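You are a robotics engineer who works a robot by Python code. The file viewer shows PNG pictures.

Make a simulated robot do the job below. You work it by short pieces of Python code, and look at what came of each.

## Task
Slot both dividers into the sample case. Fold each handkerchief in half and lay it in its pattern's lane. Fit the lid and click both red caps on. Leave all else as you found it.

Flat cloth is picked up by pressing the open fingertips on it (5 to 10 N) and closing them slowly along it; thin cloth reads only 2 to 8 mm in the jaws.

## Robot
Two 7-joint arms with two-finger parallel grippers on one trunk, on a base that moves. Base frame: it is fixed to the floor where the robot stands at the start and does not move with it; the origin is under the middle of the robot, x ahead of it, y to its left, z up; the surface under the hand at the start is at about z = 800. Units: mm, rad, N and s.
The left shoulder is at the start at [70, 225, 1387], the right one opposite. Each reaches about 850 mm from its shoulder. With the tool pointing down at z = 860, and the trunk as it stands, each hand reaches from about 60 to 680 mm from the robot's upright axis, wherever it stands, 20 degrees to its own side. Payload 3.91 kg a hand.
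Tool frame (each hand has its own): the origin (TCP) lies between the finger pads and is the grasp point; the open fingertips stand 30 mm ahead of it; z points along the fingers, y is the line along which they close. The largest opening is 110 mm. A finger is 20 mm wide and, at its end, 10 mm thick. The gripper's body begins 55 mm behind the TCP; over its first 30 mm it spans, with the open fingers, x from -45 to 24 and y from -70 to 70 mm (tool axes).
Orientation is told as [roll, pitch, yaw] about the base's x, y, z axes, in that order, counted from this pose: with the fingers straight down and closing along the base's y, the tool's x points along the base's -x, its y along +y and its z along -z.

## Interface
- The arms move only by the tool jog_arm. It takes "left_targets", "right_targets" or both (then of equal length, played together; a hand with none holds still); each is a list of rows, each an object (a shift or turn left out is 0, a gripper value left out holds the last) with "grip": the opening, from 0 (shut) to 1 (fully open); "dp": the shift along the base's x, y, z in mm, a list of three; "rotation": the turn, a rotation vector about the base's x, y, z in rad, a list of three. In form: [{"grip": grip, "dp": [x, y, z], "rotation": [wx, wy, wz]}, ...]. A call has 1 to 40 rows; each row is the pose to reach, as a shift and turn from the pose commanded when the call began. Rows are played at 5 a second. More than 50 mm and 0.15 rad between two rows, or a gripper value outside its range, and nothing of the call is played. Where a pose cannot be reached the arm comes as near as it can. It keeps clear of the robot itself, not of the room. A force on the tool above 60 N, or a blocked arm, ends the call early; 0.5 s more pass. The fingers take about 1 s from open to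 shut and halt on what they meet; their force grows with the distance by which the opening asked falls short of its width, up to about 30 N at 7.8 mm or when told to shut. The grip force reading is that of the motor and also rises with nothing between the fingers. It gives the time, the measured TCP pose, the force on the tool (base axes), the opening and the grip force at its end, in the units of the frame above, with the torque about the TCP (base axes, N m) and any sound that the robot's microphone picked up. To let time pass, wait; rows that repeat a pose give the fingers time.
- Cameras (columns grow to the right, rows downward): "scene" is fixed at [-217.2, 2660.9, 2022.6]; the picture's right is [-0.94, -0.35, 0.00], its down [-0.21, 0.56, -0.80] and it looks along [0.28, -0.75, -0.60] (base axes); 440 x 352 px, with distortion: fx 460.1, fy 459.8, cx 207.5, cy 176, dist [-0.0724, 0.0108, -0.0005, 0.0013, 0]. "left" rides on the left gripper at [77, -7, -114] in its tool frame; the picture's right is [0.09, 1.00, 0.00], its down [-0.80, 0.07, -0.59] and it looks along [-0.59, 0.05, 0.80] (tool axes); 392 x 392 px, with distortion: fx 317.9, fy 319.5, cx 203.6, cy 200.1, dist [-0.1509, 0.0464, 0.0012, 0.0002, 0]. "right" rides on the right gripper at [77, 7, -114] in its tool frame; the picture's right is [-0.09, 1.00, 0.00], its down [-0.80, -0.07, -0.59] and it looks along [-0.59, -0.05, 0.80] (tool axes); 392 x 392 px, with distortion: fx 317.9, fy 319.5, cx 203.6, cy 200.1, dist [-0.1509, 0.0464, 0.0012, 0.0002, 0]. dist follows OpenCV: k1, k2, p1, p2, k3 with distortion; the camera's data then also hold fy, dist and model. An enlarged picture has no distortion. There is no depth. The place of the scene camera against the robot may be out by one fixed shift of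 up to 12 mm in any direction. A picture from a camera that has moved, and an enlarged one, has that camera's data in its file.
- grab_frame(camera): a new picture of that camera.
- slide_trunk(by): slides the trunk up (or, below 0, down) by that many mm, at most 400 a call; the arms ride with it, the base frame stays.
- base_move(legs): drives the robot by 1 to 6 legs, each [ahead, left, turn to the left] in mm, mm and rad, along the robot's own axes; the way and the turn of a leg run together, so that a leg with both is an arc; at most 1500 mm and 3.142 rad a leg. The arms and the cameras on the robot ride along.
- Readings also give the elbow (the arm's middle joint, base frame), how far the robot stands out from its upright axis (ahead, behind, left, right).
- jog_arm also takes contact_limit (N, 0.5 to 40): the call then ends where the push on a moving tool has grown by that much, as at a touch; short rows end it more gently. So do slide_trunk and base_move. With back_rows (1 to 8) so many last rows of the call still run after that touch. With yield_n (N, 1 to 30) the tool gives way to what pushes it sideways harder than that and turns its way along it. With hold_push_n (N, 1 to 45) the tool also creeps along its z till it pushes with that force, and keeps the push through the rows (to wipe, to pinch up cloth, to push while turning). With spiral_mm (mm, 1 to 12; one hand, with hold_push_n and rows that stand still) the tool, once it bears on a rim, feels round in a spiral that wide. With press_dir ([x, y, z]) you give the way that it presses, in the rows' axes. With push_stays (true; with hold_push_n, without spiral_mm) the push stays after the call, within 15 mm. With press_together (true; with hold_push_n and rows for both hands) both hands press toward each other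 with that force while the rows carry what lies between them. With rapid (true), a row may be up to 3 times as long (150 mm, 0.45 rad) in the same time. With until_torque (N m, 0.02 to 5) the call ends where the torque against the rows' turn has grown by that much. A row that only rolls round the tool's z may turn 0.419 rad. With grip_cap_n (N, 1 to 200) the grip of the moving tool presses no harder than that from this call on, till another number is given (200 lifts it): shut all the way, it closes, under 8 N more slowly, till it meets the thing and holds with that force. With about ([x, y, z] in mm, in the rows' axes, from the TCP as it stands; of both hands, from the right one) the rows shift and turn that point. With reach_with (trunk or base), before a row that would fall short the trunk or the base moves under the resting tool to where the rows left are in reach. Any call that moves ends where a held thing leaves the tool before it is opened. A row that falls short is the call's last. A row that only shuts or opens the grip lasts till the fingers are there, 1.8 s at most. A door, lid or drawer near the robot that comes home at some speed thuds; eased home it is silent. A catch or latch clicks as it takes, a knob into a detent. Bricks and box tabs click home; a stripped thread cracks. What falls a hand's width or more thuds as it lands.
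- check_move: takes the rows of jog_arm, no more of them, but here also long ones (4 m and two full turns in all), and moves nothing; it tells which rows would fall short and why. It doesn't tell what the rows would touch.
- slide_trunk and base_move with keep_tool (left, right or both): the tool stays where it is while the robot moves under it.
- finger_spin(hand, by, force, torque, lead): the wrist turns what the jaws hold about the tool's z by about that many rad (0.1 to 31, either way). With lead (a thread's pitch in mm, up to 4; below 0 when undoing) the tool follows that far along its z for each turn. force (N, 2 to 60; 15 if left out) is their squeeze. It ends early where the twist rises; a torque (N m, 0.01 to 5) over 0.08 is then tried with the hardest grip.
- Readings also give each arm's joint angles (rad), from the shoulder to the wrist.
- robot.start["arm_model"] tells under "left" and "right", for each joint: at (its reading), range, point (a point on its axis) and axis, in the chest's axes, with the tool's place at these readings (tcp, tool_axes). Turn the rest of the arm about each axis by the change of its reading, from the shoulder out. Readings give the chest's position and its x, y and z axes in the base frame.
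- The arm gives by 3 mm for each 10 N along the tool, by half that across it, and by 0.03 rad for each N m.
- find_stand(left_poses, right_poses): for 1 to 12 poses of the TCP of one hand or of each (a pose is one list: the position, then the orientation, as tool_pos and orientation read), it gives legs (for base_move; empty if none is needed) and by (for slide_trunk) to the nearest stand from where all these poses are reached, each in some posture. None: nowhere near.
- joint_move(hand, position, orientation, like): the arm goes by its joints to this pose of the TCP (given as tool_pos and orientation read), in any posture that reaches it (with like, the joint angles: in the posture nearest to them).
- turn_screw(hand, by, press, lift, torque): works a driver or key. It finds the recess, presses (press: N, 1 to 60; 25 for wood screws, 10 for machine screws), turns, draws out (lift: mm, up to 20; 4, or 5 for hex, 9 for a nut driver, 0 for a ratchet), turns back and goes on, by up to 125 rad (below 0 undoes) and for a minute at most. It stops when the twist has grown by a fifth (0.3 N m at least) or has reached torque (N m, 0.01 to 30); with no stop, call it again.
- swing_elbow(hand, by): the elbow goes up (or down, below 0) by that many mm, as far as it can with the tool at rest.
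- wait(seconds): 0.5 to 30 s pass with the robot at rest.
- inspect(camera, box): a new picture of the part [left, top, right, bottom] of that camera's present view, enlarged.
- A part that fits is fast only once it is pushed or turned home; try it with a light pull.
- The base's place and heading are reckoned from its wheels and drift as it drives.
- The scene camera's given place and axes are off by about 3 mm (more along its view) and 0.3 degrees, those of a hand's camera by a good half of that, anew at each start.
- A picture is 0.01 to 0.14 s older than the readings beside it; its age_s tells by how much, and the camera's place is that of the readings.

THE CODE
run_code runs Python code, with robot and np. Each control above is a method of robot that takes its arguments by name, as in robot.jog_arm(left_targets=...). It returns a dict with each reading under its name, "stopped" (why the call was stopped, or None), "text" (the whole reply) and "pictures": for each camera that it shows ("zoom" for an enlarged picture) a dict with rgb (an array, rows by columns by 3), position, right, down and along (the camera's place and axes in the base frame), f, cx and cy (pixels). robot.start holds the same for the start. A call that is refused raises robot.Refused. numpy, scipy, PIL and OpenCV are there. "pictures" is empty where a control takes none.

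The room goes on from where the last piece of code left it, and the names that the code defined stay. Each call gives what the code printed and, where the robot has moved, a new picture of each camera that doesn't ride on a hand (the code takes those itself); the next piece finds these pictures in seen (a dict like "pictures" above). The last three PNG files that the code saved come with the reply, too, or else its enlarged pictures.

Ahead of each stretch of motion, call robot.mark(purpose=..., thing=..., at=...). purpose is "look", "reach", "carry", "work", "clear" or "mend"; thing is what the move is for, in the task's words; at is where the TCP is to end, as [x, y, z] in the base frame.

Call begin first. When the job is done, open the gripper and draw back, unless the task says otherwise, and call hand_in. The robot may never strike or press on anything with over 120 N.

Request:
begin()

```text
The code runs in /workdir/runs/start0.
time_s: 0.0
left_tool_pos: [331.8, 391.5, 961.7]
left_orientation: [0.0, 0.0, -0.002]
left_ft_force: [0.0, 0.0, 0.0]
left_wrist_torque: [0.0, 0.0, 0.0]
left_finger_gap: 110.0
left_grip_force: 0.1
left_joint angles: [-0.218, -0.068, 0.487, 2.025, 0.188, -1.803, -0.674]
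left_elbow: [22.0, 214.1, 1090.0]
right_tool_pos: [375.5, -10.1, 999.8]
right_orientation: [-0.002, 0.002, 0.0]
right_ft_force: [0.0, 0.0, 0.0]
right_wrist_torque: [0.0, 0.0, 0.0]
right_finger_gap: 110.0
right_grip_force: 0.1
right_joint angles: [0.026, 0.003, -0.634, 1.899, 0.049, -1.916, 0.588]
right_elbow: [94.0, -214.0, 1087.0]
trunk travel left (down, up): [-882.0, 58.0]
robot x, y, heading: [-1.5, 2.8, 0.002]
stands out: [430.0, 260.0, 460.0, 290.0]
chest position: [3.1, 1.4, 1386.7]
chest axes: [[1.0, 0.0, -0.0022], [0.0, 1.0, -0.001], [0.0022, 0.001, 1.0]]
at 0 s; pictures: scene
```

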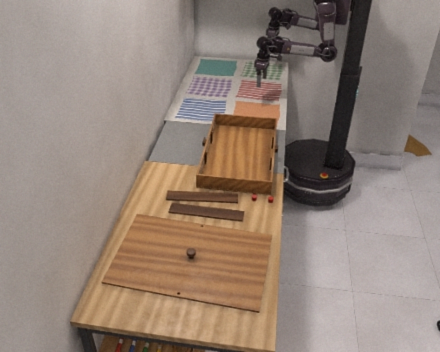

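```python
import numpy as np, cv2, json
from PIL import Image
print(robot.start.keys())
for k,v in robot.start.items():
    if k not in ('pictures','text'): print(k, v)
def save(p,name,scale=1):
    im=Image.fromarray(p['rgb'])
    if scale!=1: im=im.resize((int(im.width*scale),int(im.height*scale)),Image.LANCZOS)
    im.save(name)
r=robot.grab_frame(camera='left'); L0=r['pictures']['left']; save(L0,'l.png',2)
r=robot.grab_frame(camera='right'); R0=r['pictures']['right']; save(R0,'r.png',2)
r=robot.inspect(camera='scene',box=[140,40,320,220]); Z0=r['pictures']['zoom']; save(Z0,'z.png')
print({k:v for k,v in Z0.items() if k!='rgb'}, Z0['rgb'].shape)
print({k:v for k,v in L0.items() if k!='rgb'})
```

```text
dict_keys(['stopped', 'text', 'time_s', 'left_tool_pos', 'left_orientation', 'left_ft_force', 'left_wrist_torque', 'left_finger_gap', 'left_grip_force', 'left_joint angles', 'left_elbow', 'right_tool_pos', 'right_orientation', 'right_ft_force', 'right_wrist_torque', 'right_finger_gap', 'right_grip_force', 'right_joint angles', 'right_elbow', 'trunk travel left (down, up)', 'robot x, y, heading', 'stands out', 'chest position', 'chest axes', 'pictures', 'arm_model'])
stopped None
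time_s 0.0
left_tool_pos [331.8, 391.5, 961.7]
left_orientation [0.0, 0.0, -0.002]
left_ft_force [0.0, 0.0, 0.0]
left_wrist_torque [0.0, 0.0, 0.0]
left_finger_gap 110.0
left_grip_force 0.1
left_joint angles [-0.218, -0.068, 0.487, 2.025, 0.188, -1.803, -0.674]
left_elbow [22.0, 214.1, 1090.0]
right_tool_pos [375.5, -10.1, 999.8]
right_orientation [-0.002, 0.002, 0.0]
right_ft_force [0.0, 0.0, 0.0]
right_wrist_torque [0.0, 0.0, 0.0]
right_finger_gap 110.0
right_grip_force 0.1
right_joint angles [0.026, 0.003, -0.634, 1.899, 0.049, -1.916, 0.588]
right_elbow [94.0, -214.0, 1087.0]
trunk travel left (down, up) [-882.0, 58.0]
robot x, y, heading [-1.5, 2.8, 0.002]
stands out [430.0, 260.0, 460.0, 290.0]
chest position [3.1, 1.4, 1386.7]
chest axes [[1.0, 0.0, -0.0022], [0.0, 1.0, -0.001], [0.0022, 0.001, 1.0]]
arm_model {'left': {'at': [-0.21799, -0.06737, 0.48677, 2.02476, 0.18867, -1.80327, -0.67422], 'range': [[-1.15192, 2.96706], [-0.40143, 2.56563], [-2.56563, 2.56563], [0.03491, 2.51327], [-1.46608, 1.46608], [-2.00713, 2.00713], [-3.00197, 3.00197]], 'point': [[66.9, 153.6, 0.5], [66.9, 223.6, 0.6], [47.7, 217.6, -87.2], [20.0, 213.0, -296.2], [269.7, 343.8, -250.1], [326.7, 389.2, -232.5], [327.0, 389.3, -287.5]], 'axis': [[0.0, -1.0, -0.001], [0.9768, 0.0002, -0.214], [0.2136, 0.0664, 0.9747], [0.4696, -0.8818, -0.0428], [-0.1838, -0.1451, 0.9722], [0.6233, -0.782, 0.0011], [-0.0038, -0.0016, 1.0]], 'slides': [False, False, False, False, False, False, False], 'tcp': [327.5, 389.5, -422.5], 'tool_axes': [[-1.0, 0.0014, -0.0038], [0.0014, 1.0, 0.0016], [0.0038, 0.0016, -1.0]]}, 'right': {'at': [0.02531, 0.00297, -0.63408, 1.89874, 0.04922, -1.91707, 0.58835], 'range': [[-1.15192, 2.96706], [-0.40143, 2.56563], [-2.56563, 2.56563], [0.03491, 2.51327], [-1.46608, 1.46608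], [-2.00713, 2.00713], [-3.00197, 3.00197]], 'point': [[66.9, -156.4, 0.2], [66.9, -226.4, 0.1], [69.4, -226.6, -89.9], [91.3, -215.2, -299.4], [311.8, -51.4, -220.7], [370.4, -12.3, -195.0], [370.6, -12.2, -250.0]], 'axis': [[0.0, -1.0, -0.001], [-0.9996, 0.0, -0.0276], [0.0276, -0.002, -0.9996], [0.5921, -0.8056, 0.018], [0.2856, 0.189, -0.9395], [0.5543, -0.8323, 0.0011], [0.0033, 0.0008, -1.0]], 'slides': [False, False, False, False, False, False, False], 'tcp': [371.0, -12.1, -385.0], 'tool_axes': [[-1.0, 0.0007, -0.0033], [0.0007, 1.0, 0.0008], [0.0033, 0.0008, -1.0]]}}
{'position': array([-217.2, 2660.9, 2022.6]), 'right': array([-0.9355, -0.3532,  0.    ]), 'down': array([-0.2104,  0.5573, -0.8032]), 'along': array([ 0.2837, -0.7515, -0.5956]), 'f': 888.1, 'cx': 176.1, 'cy': 265.2, 'age_s': 0.072} (351, 440, 3)
{'position': array([ 255.1,  386.4, 1075.5]), 'right': array([-8.630e-02,  9.962e-01, -1.000e-04]), 'down': array([0.8017, 0.0695, 0.5937]), 'along': array([ 0.5915,  0.0512, -0.8046]), 'f': 317.9, 'cx': 203.6, 'cy': 200.1, 'fy': 319.5, 'dist': array([-0.1509,  0.0464,  0.0012,  0.0002,  0.    ]), 'model': 'radial', 'age_s': 0.036}
at 0 s; pictures: l.png, r.png, z.png
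```

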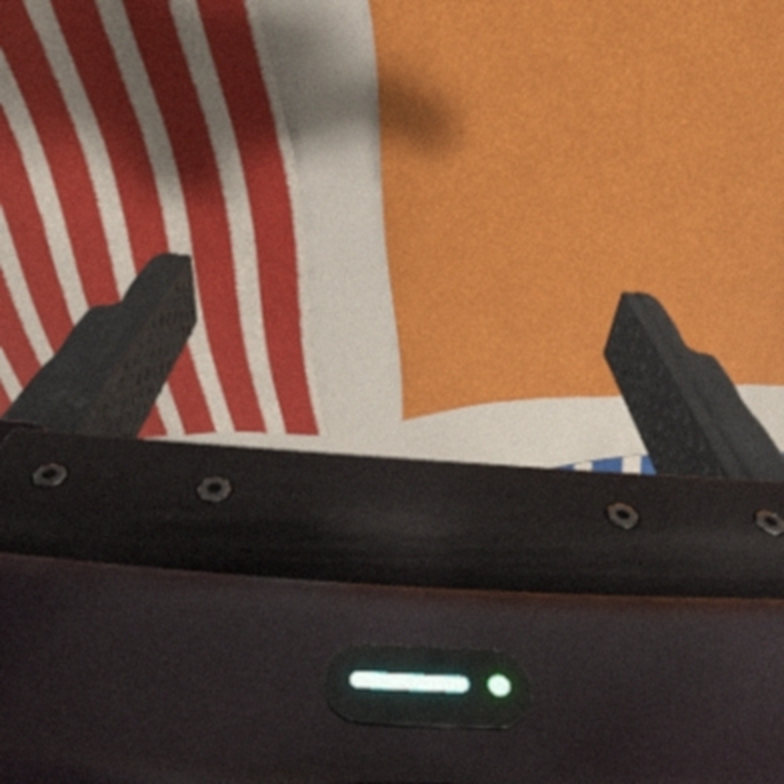

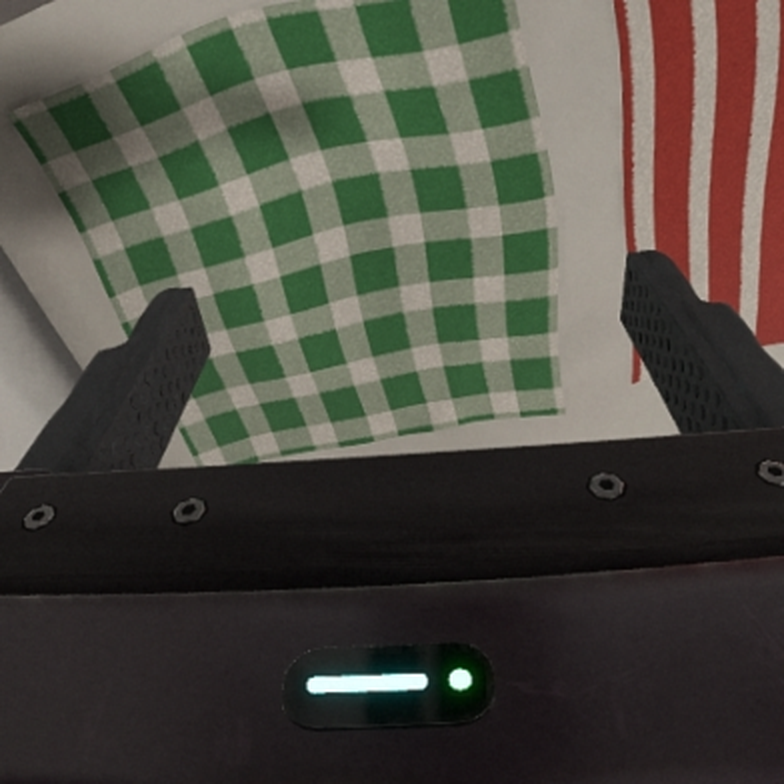

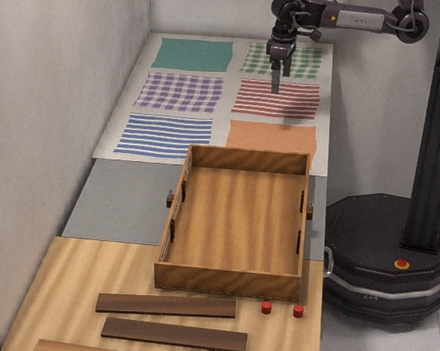

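```python
def zoom(cam,box,name,scale=2):
    r=robot.inspect(camera=cam,box=box); p=r['pictures']['zoom']; save(p,name,scale); return p
Z1=zoom('scene',[190,105,295,200],'z1.png')
Z2=zoom('scene',[160,170,290,235],'z2.png')
Z3=zoom('scene',[90,200,290,320],'z3.png')
for z in (Z1,Z2,Z3): print({k:v for k,v in z.items() if k!='rgb'}, z['rgb'].shape)
```

```text
{'position': array([-217.2, 2660.9, 2022.6]), 'right': array([-0.9355, -0.3532,  0.    ]), 'down': array([-0.2104,  0.5573, -0.8032]), 'along': array([ 0.2837, -0.7515, -0.5956]), 'f': 1690.9, 'cx': 90.8, 'cy': 262.1, 'age_s': 0.072} (351, 440, 3)
{'position': array([-217.2, 2660.9, 2022.6]), 'right': array([-0.9355, -0.3532,  0.    ]), 'down': array([-0.2104,  0.5573, -0.8032]), 'along': array([ 0.2837, -0.7515, -0.5956]), 'f': 1552.0, 'cx': 160.7, 'cy': 85.4, 'age_s': 0.072} (351, 440, 3)
{'position': array([-217.2, 2660.9, 2022.6]), 'right': array([-0.9355, -0.3532,  0.    ]), 'down': array([-0.2104,  0.5573, -0.8032]), 'along': array([ 0.2837, -0.7515, -0.5956]), 'f': 1000.3, 'cx': 259.0, 'cy': -9.5, 'age_s': 0.072} (351, 440, 3)
at 0 s; pictures: z1.png, z2.png, z3.png
```

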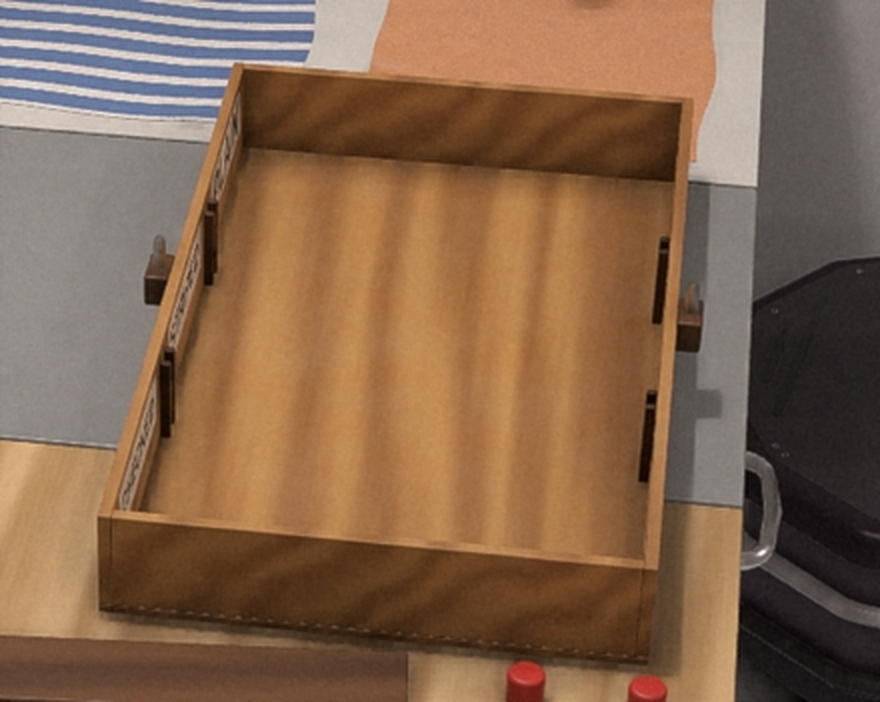

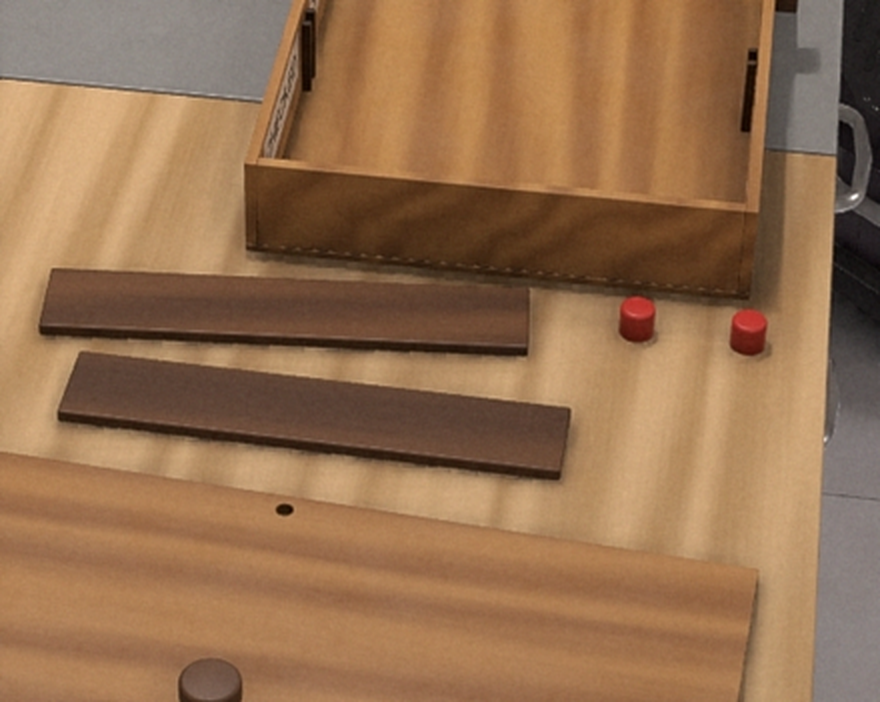

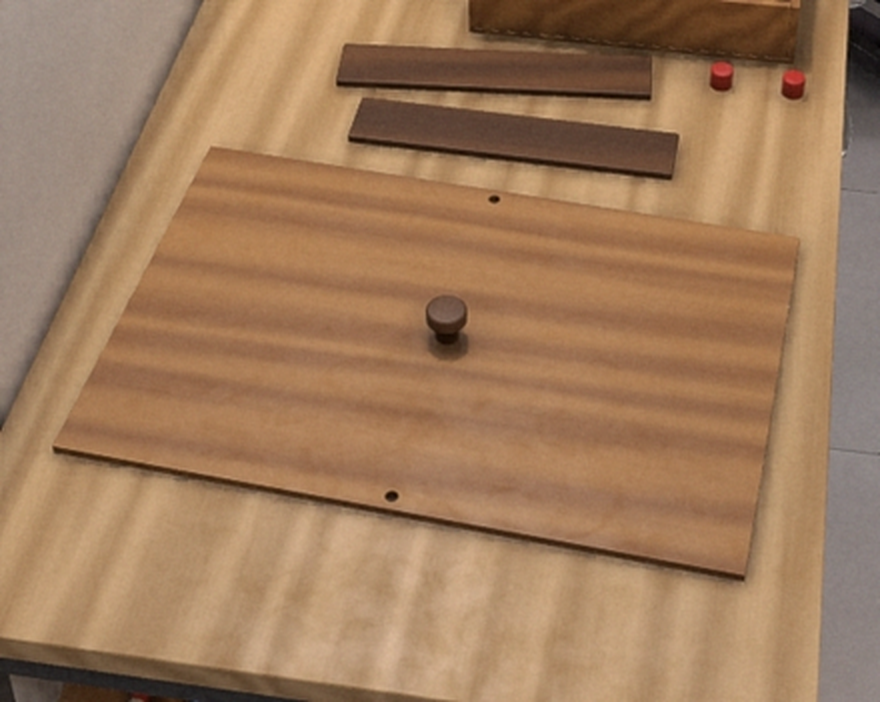

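```python
def K(p):
    return np.array([[p['f'],0,p['cx']],[0,p.get('fy',p['f']),p['cy']],[0,0,1.]])
def Rm(p): return np.array([p['right'],p['down'],p['along']],float)
def ray(p,u,v):
    d=p.get('dist')
    if d is not None:
        x=cv2.undistortPointsIter(np.array([[[u,v]]],float),K(p),np.array(d,float),None,None,(3,50,1e-9))[0,0]
    else: x=((u-p['cx'])/p['f'],(v-p['cy'])/p.get('fy',p['f']))
    r=Rm(p).T@np.array([x[0],x[1],1.]); return r/np.linalg.norm(r)
def hit(p,u,v,z,s=1):
    # s: scale of displayed picture
    if s!=1: u=(u+.5)/s-.5; v=(v+.5)/s-.5
    r=ray(p,u,v); o=np.array(p['position'],float); return o+r*(z-o[2])/r[2]
def proj(p,X):
    X=np.atleast_2d(np.array(X,float)); c=(X-np.array(p['position']))@Rm(p).T
    x=c[:,0]/c[:,2]; y=c[:,1]/c[:,2]
    d=p.get('dist')
    if d is not None:
        r2=x*x+y*y; k=1+d[0]*r2+d[1]*r2*r2+d[4]*r2**3
        x,y=x*k+2*d[2]*x*y+d[3]*(r2+2*x*x), y*k+d[2]*(r2+2*y*y)+2*d[3]*x*y
    u=np.stack([x*p['f']+p['cx'],y*p.get('fy',p['f'])+p['cy']],1)
    u[c[:,2]<=0]=-1e4
    return u
def ortho(ps,x0,x1,y0,y1,z,res=1.0,name=None,grid=50):
    # picture: up=+x, left=+y
    if isinstance(ps,dict): ps=[ps]
    xs=np.arange(x1,x0,-res); ys=np.arange(y1,y0,-res)
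    XX,YY=np.meshgrid(xs,ys,indexing='ij')
    P=np.stack([XX.ravel(),YY.ravel(),np.full(XX.size,z)],1)
    out=np.zeros(XX.shape+(3,),np.uint8)
    for p in ps:
        uv=proj(p,P).astype(np.float32); U=uv[:,0].reshape(XX.shape); V=uv[:,1].reshape(XX.shape)
        im=cv2.remap(np.ascontiguousarray(p['rgb']),U,V,cv2.INTER_CUBIC)
        h,w=p['rgb'].shape[:2]; m=(U>=0)&(U<=w-1)&(V>=0)&(V<=h-1)
        out[m]=im[m]
    if name:
        o=out.copy()
        if grid:
            ov=o.copy()
            for x in np.arange(np.ceil(x0/grid)*grid,x1,grid):
                r=int(round((x1-x)/res)); cv2.line(ov,(0,r),(o.shape[1],r),(0,255,255),1)
            for y in np.arange(np.ceil(y0/grid)*grid,y1,grid):
                c=int(round((y1-y)/res)); cv2.line(ov,(c,0),(c,o.shape[0]),(0,255,255),1)
            o=cv2.addWeighted(o,.75,ov,.25,0)
            for x in np.arange(np.ceil(x0/grid)*grid,x1,grid):
                r=int(round((x1-x)/res)); cv2.putText(o,str(int(x)),(2,r-2),0,.4,(255,255,0),1)
            for y in np.arange(np.ceil(y0/grid)*grid,y1,grid):
                c=int(round((y1-y)/res)); cv2.putText(o,str(int(y)),(c+2,12),0,.4,(255,255,0),1)
        Image.fromarray(o).save(name)
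    return out
Z4=zoom('scene',[170,50,300,130],'z4.png')
ortho([Z0,Z4],150,950,-250,750,800,1.0,'o1.png')
ortho([Z0,Z3,Z2,Z1],150,950,600,2000,800,1.2,'o2.png',100)
```

```text
at 0 s; pictures: z4.png, o1.png, o2.png
```

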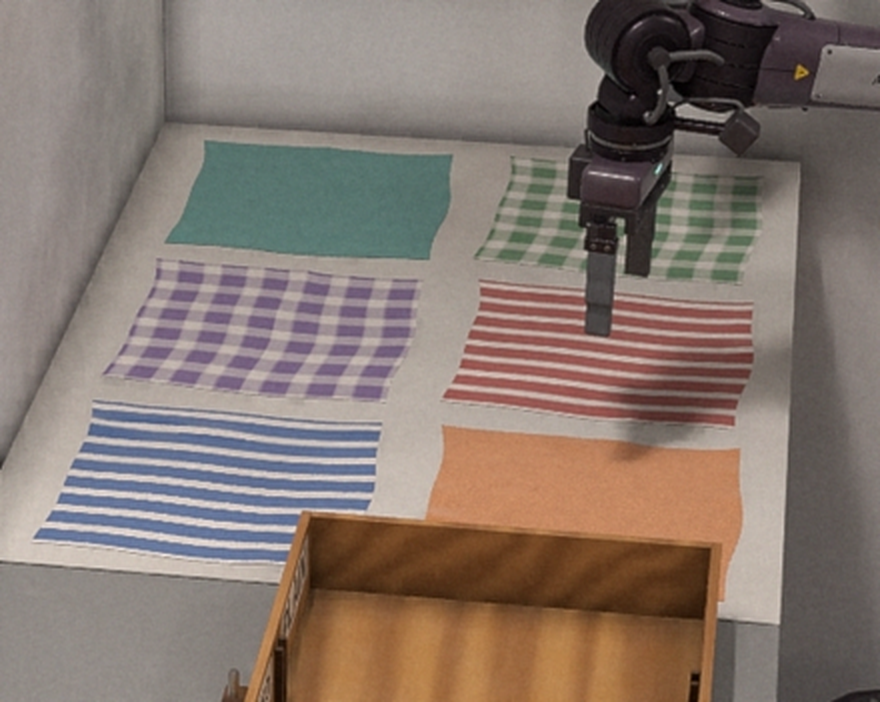

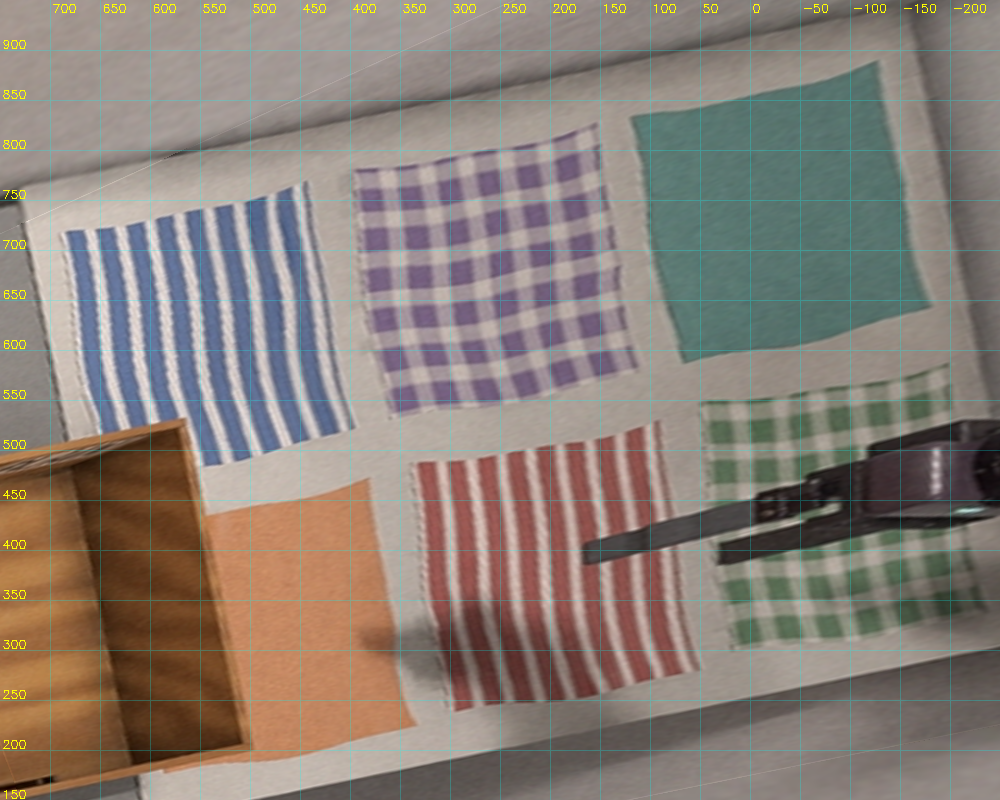

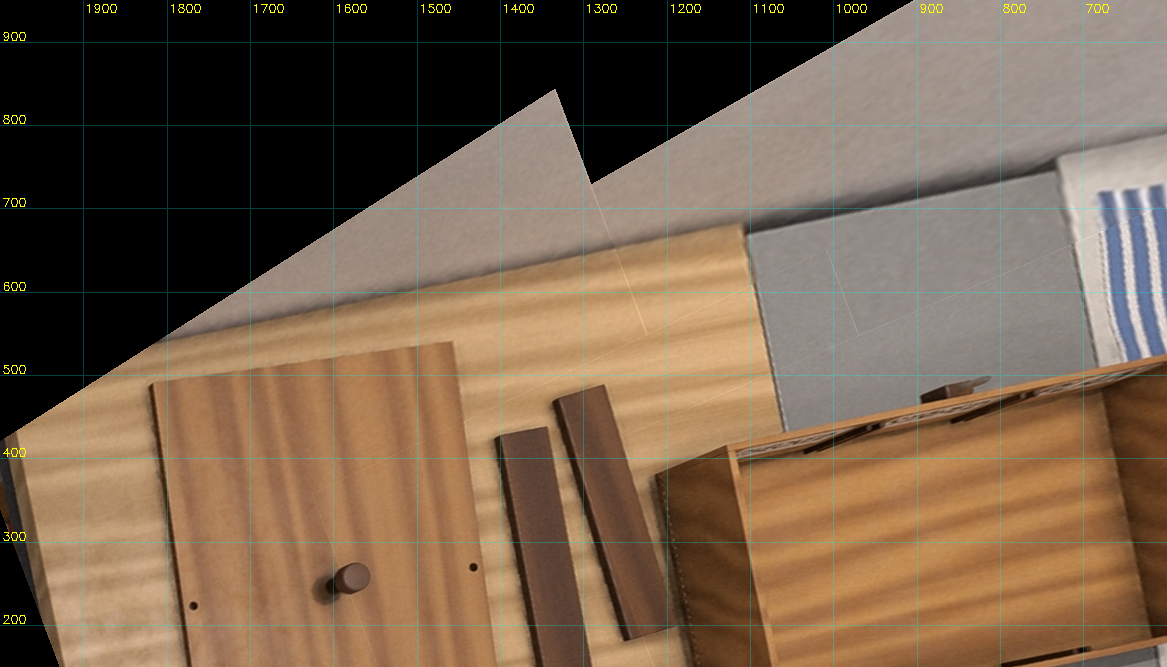

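```python
S0=robot.start['pictures']['scene']
a=hit(Z4,800,162,800,2); b=hit(Z4,779,622,800,2); c=hit(Z2,836,155,800,2); d=hit(Z3,820,690,800,2)
print(a,b,c,d)
for p,q in ((a,b),(b,c),(c,d),(a,d)):
    e=q-p; print(np.arctan2(-e[0],e[1]))
Z5=zoom('scene',[60,230,300,352],'z5.png')
Z6=zoom('scene',[240,0,440,240],'z6.png')
save(S0,'s.png',2)
```

```text
[ 311.65111734 -285.47546524  800.        ] [129.63930914 601.06680699 800.        ] [ 51.27295441 980.2905357  800.        ] [-122.44838431 1817.12357529  800.        ]
0.20249154597137636
0.2037809583474397
0.20468650025276963
0.20359789927358074
at 0 s; pictures: z5.png, z6.png, s.png
```

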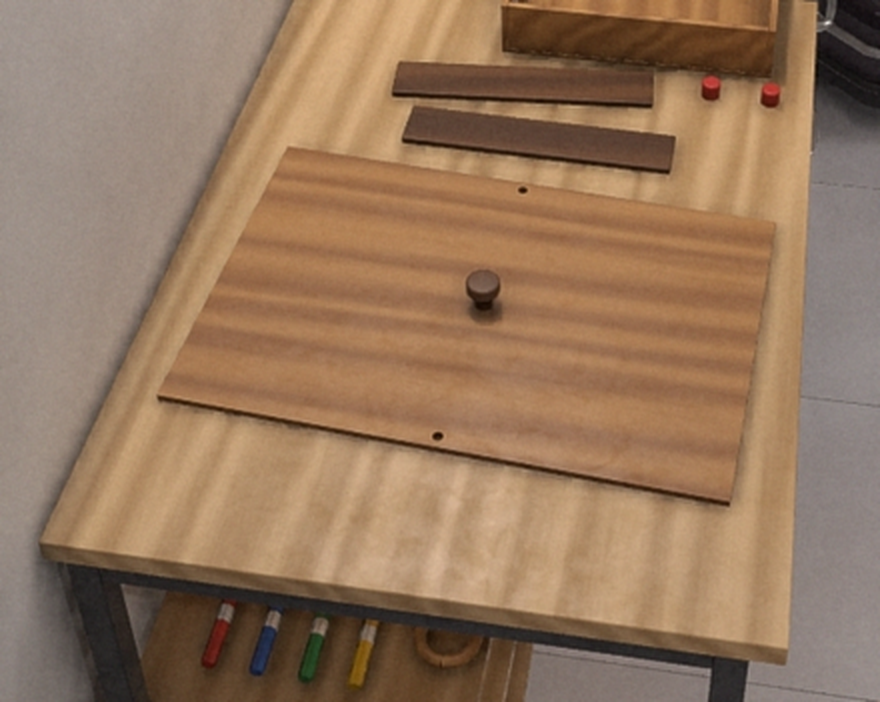

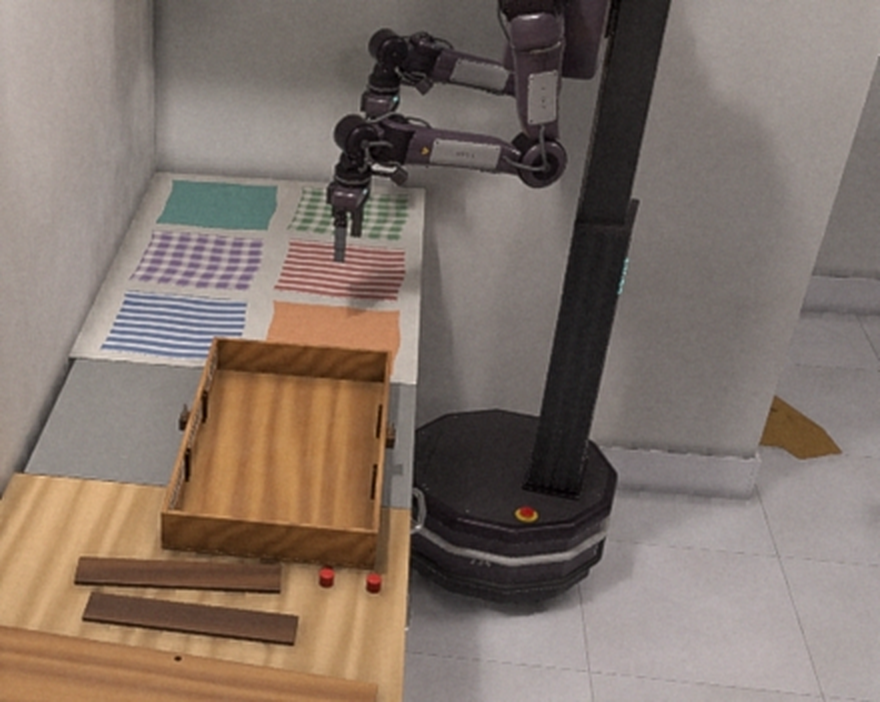

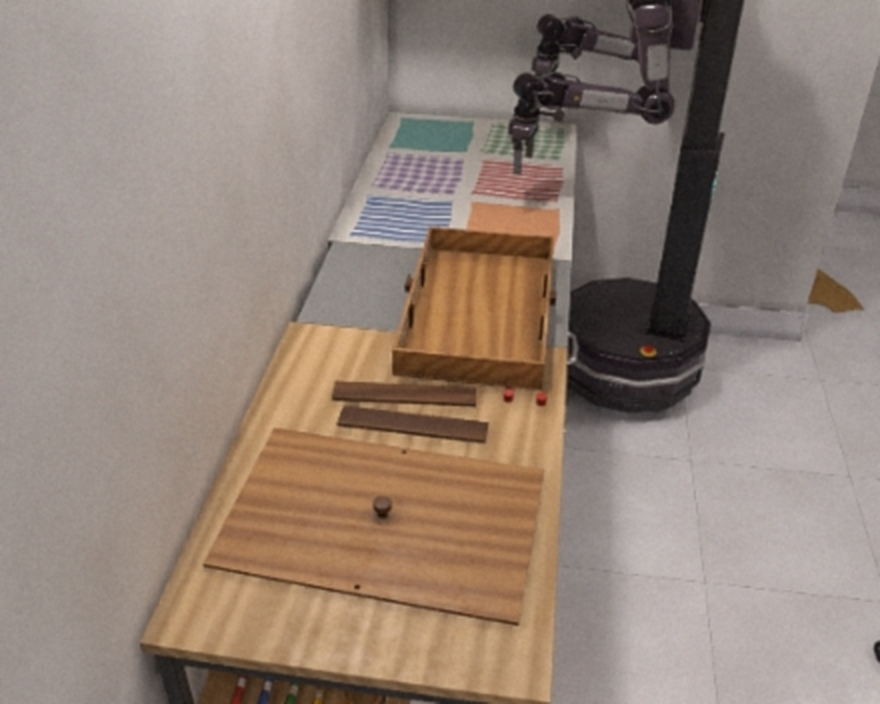

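```python
from scipy.spatial.transform import Rotation as Rot
TH=0.2036
def Rz(a): return np.array([[np.cos(a),-np.sin(a),0],[np.sin(a),np.cos(a),0],[0,0,1.]])
RB=Rz(TH)
def toB(X): return np.array(X,float)@RB      # base->bench
def toW(X): return np.array(X,float)@RB.T    # bench->base
def camB(p):
    q=dict(p)
    for k in ('position','right','down','along'): q[k]=toB(p[k])
    return q
np.set_printoptions(precision=1,suppress=True)
ortho([camB(p) for p in (S0,Z0,Z4)],150,950,-400,700,800,1.0,'o1.png')
ortho([camB(p) for p in (S0,Z0,Z5,Z3,Z2,Z1)],150,950,500,1900,800,1.2,'o2.png',100)
z1=camB(Z1); z2=camB(Z2); z3=camB(Z3)
print('case bottom near', hit(z1,100,610,800,2),hit(z1,648,660,800,2))
for z in (860,870,880,890):
    print(z,[hit(z1,u,v,z,2) for u,v in ((99,517),(658,567),(692,99),(234,63))])
print('div1',[hit(z2,u,v,808,2) for u,v in ((50,268),(529,288),(528,348),(39,326))])
print('div2',[hit(z2,u,v,808,2) for u,v in ((80,352),(571,407),(560,472),(58,413))])
print('lid',[hit(z3,u,v,806,2) for u,v in ((211,148),(799,239),(745,574),(54,447),(494,199),(391,495))])
print('caps',[hit(z2,u,v,800,2) for u,v in ((636,334),(747,346))])
```

```text
case bottom near [ 618.1 1111.9  800. ] [ 298.2 1108.5  800. ]
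860 [array([ 619.7, 1101.4,  860. ]), array([ 297.9, 1098.7,  860. ]), array([298.8, 555. , 860. ]), array([620.7, 553.9, 860. ])]
870 [array([ 617.2, 1114.7,  870. ]), array([ 298.2, 1112.1,  870. ]), array([299.1, 573. , 870. ]), array([618.2, 571.9, 870. ])]
880 [array([ 614.7, 1128.1,  880. ]), array([ 298.4, 1125.4,  880. ]), array([299.3, 591. , 880. ]), array([615.7, 590. , 880. ])]
890 [array([ 612.1, 1141.4,  890. ]), array([ 298.7, 1138.8,  890. ]), array([299.5, 609. , 890. ]), array([613.1, 608. , 890. ])]
div1 [array([ 735.3, 1160. ,  808. ]), array([ 434.9, 1132.7,  808. ]), array([ 429.5, 1191.1,  808. ]), array([ 729. , 1217.2,  808. ])]
div2 [array([ 698.6, 1237.6,  808. ]), array([ 398.5, 1241.7,  808. ]), array([ 399.4, 1300.1,  808. ]), array([ 699.2, 1294.9,  808. ])]
lid [array([ 821., 1327.,  806.]), array([ 282.5, 1362.6,  806. ]), array([ 305.5, 1720.3,  806. ]), array([ 843.8, 1685.8,  806. ]), array([ 553. , 1353.9,  806. ]), array([ 575.5, 1690.3,  806. ])]
caps [array([ 365.7, 1157.6,  800. ]), array([ 297.4, 1158.5,  800. ])]
at 0 s; pictures: o1.png, o2.png
```

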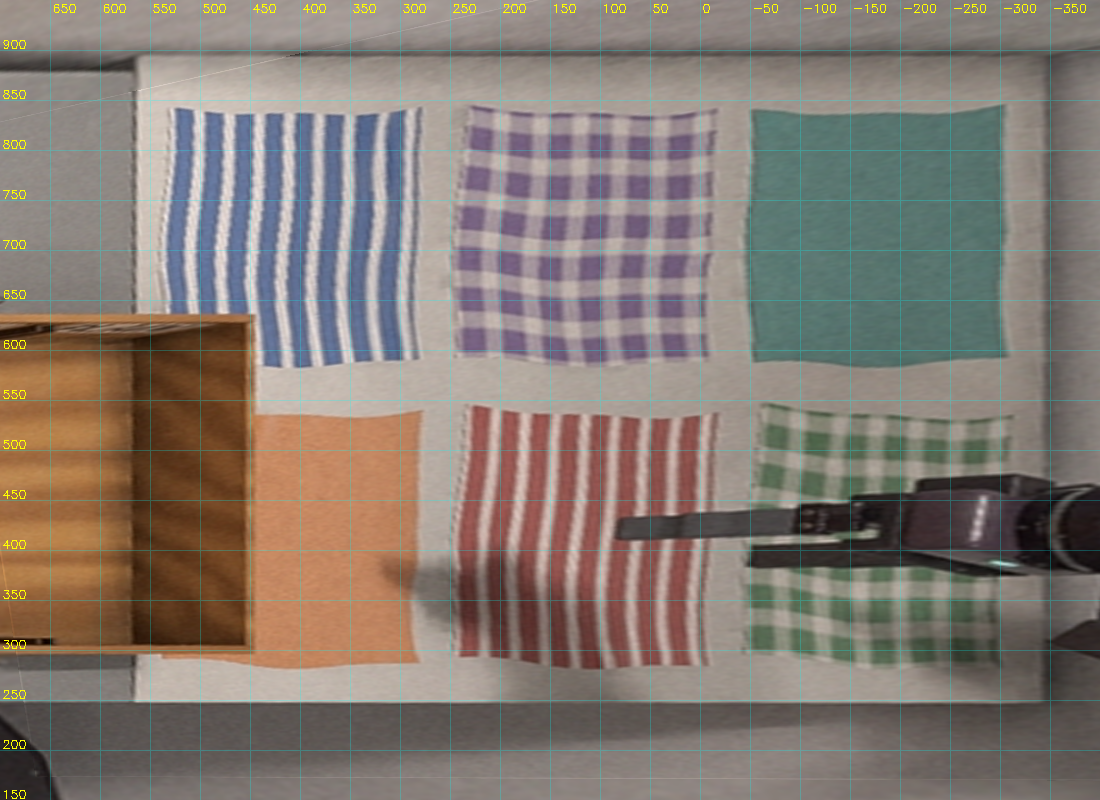

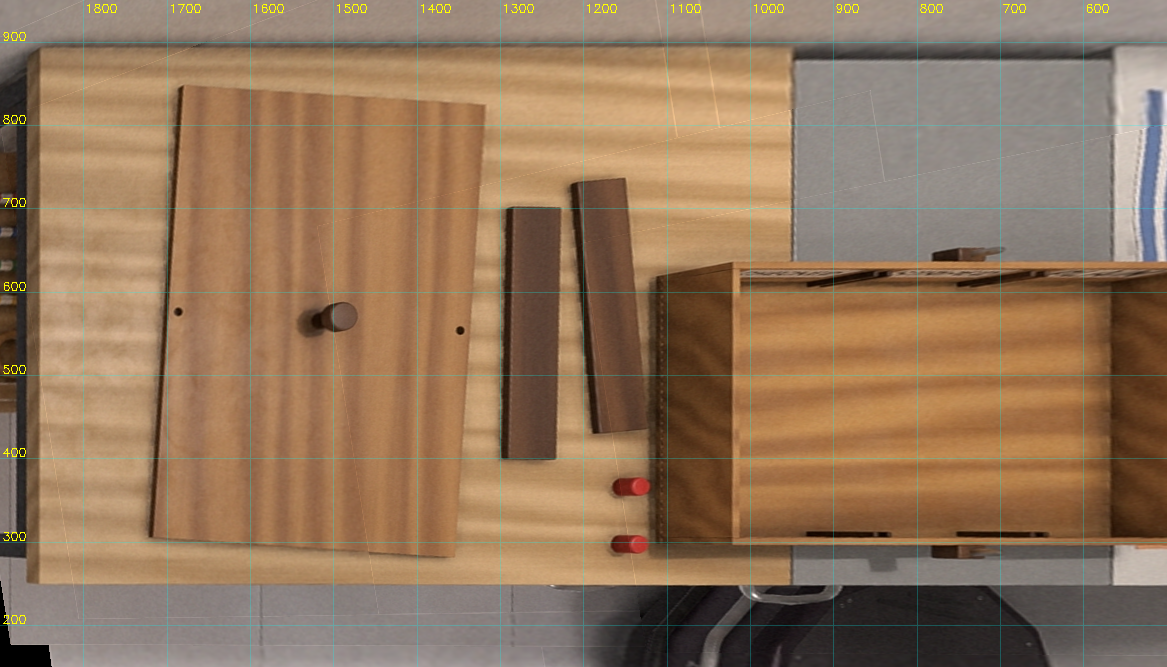

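```python
import time
def zoomavg(cam,box,name=None,n=4,scale=2):
    ps=[robot.inspect(camera=cam,box=box)['pictures']['zoom'] for _ in range(n)]
    p=dict(ps[0]); p['rgb']=np.clip(np.mean([q['rgb'].astype(float) for q in ps],0)+.5,0,255).astype(np.uint8)
    if name: save(p,name,scale)
    return p
Za=zoomavg('scene',[190,122,240,162],'z1.png',scale=2)
Zb=zoomavg('scene',[250,130,300,170],'z2.png',scale=2)
Zc=zoomavg('scene',[270,120,370,220],'z3.png',scale=2)
for z in (Za,Zb,Zc): print(z['f'],z['rgb'].shape)
```

```text
4017.7 (351, 440, 3)
4017.7 (351, 440, 3)
1598.7 (351, 440, 3)
at 0 s; pictures: z1.png, z2.png, z3.png
```

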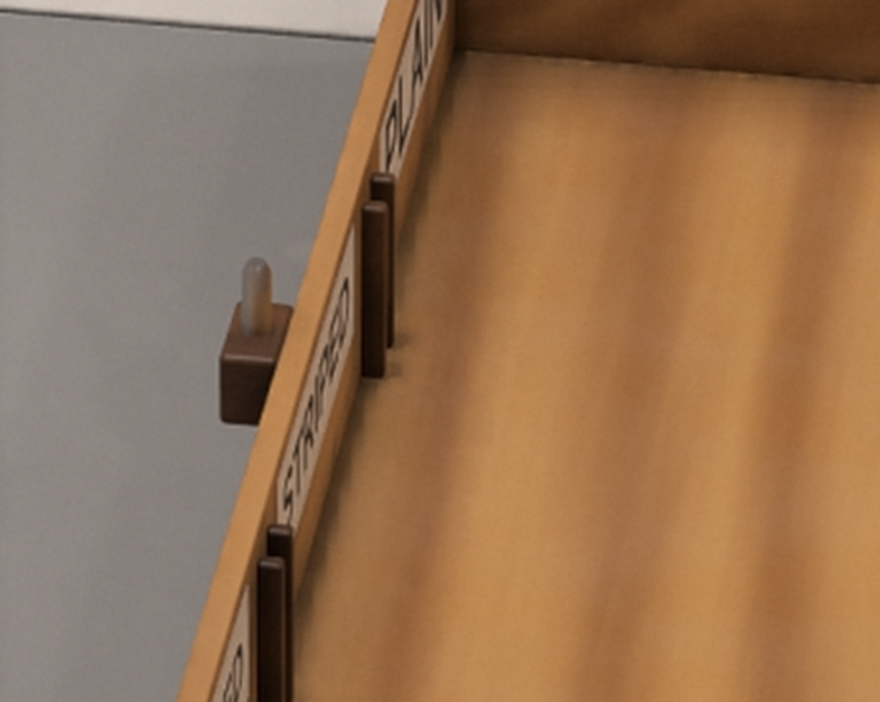

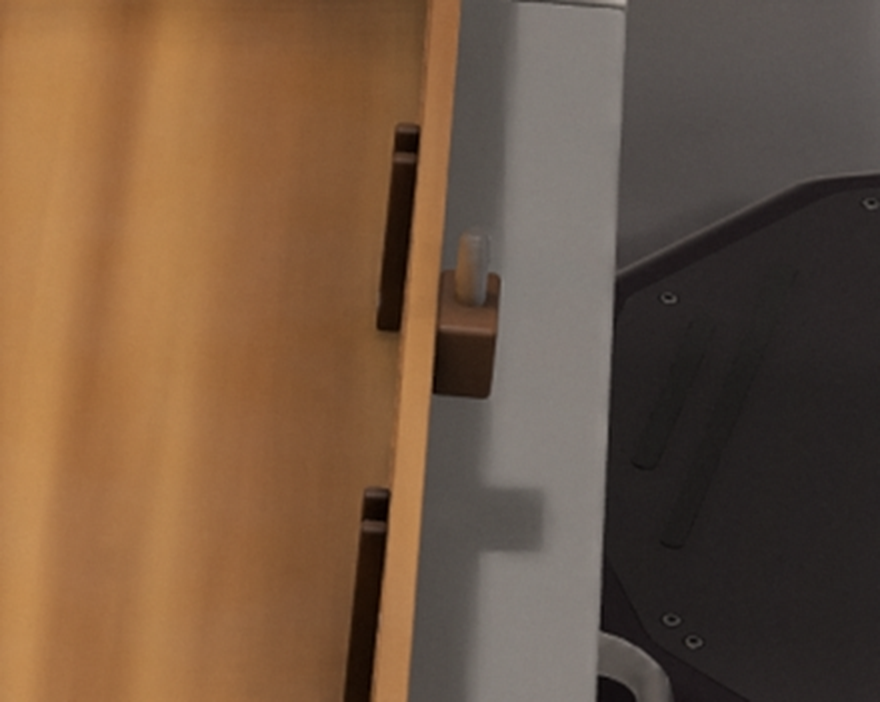

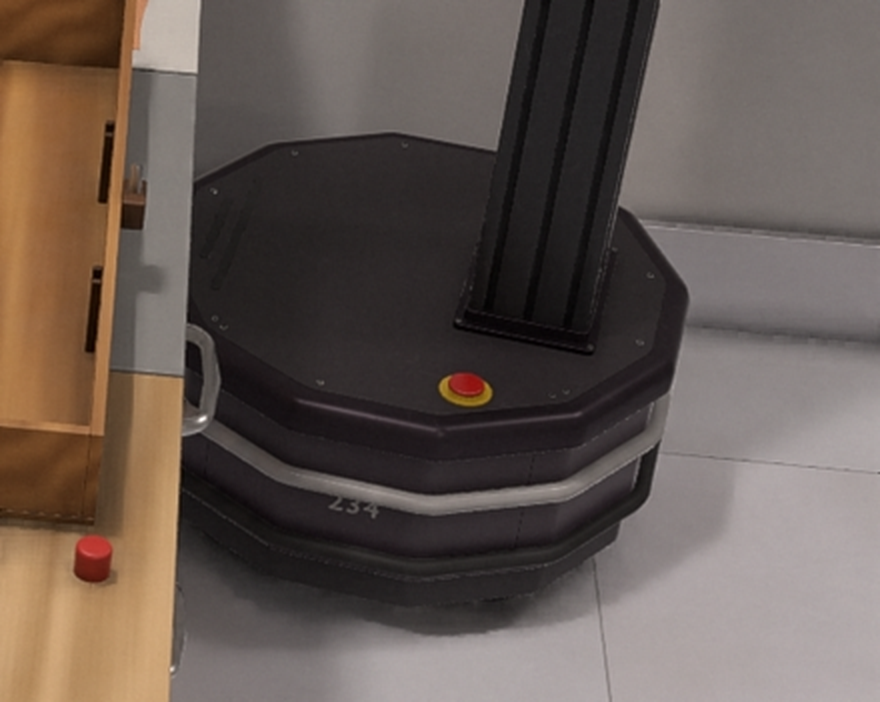

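```python
za=camB(Za); zb=camB(Zb); zc=camB(Zc)
print('far rail tops',[hit(za,u,v,866,2) for u,v in ((383,177),(375,205),(281,529),(271,561))])
print('far rail bottom',[hit(za,u,v,806,2) for u,v in ((393,347),(384,378),(361,377))])
print('near rail tops',[hit(zb,u,v,866,2) for u,v in ((408,129),(406,157),(377,493),(375,525))])
print('near rail bottom',[hit(zb,u,v,806,2) for u,v in ((377,329),(399,330))])
print('peg',hit(za,257,329,868,2),hit(zb,471,300,868,2), hit(za,257,263,891,2),hit(zb,475,235,891,2))
for z in (250,280,300,330):
    print(z,[hit(zc,u,v,z,2) for u,v in ((392,133),(275,144),(297,400),(440,428),(578,420),(668,370),(689,300))])
Zd=zoomavg('scene',[200,185,250,225],'z1.png',scale=2)
Ze=zoomavg('scene',[160,183,210,223],'z2.png',scale=2)
Zf=zoomavg('scene',[240,178,290,218],'z3.png',scale=2)
```

```text
far rail tops [array([605.7, 752.4, 866. ]), array([605.6, 767.5, 866. ]), array([605.5, 930.9, 866. ]), array([605.6, 946. , 866. ])]
far rail bottom [array([603.6, 745.1, 806. ]), array([603.6, 761.5, 806. ]), array([610.1, 762. , 806. ])]
near rail tops [array([309.1, 753.6, 866. ]), array([309. , 768.2, 866. ]), array([309.3, 931.8, 866. ]), array([309.1, 946.3, 866. ])]
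near rail bottom [array([312.1, 761.9, 806. ]), array([306.1, 761.5, 806. ])]
peg [626.9 838.9 868. ] [289.  840.2 868. ] [626.2 842.4 891. ] [289.8 844.7 891. ]
250 [array([   9. , -282.8,  250. ]), array([ 129.8, -241.8,  250. ]), array([108.5, 206.1, 250. ]), array([-20.9, 229.1, 250. ]), array([-146.8,  196.7,  250. ]), array([-236. ,  103.6,  250. ]), array([-267. ,  -17.7,  250. ])]
280 [array([  14.4, -233.2,  280. ]), array([ 133.1, -192.9,  280. ]), array([112.1, 247.4, 280. ]), array([-15.1, 270. , 280. ]), array([-138.8,  238.3,  280. ]), array([-226.5,  146.7,  280. ]), array([-257. ,   27.4,  280. ])]
300 [array([  17.9, -200.1,  300. ]), array([ 135.3, -160.2,  300. ]), array([114.6, 275. , 300. ]), array([-11.2, 297.3, 300. ]), array([-133.5,  265.9,  300. ]), array([-220.2,  175.4,  300. ]), array([-250.3,   57.5,  300. ])]
330 [array([  23.3, -150.4,  330. ]), array([ 138.6, -111.3,  330. ]), array([118.3, 316.4, 330. ]), array([ -5.3, 338.3, 330. ]), array([-125.5,  307.5,  330. ]), array([-210.7,  218.5,  330. ]), array([-240.3,  102.7,  330. ])]
at 0 s; pictures: z1.png, z2.png, z3.png
```

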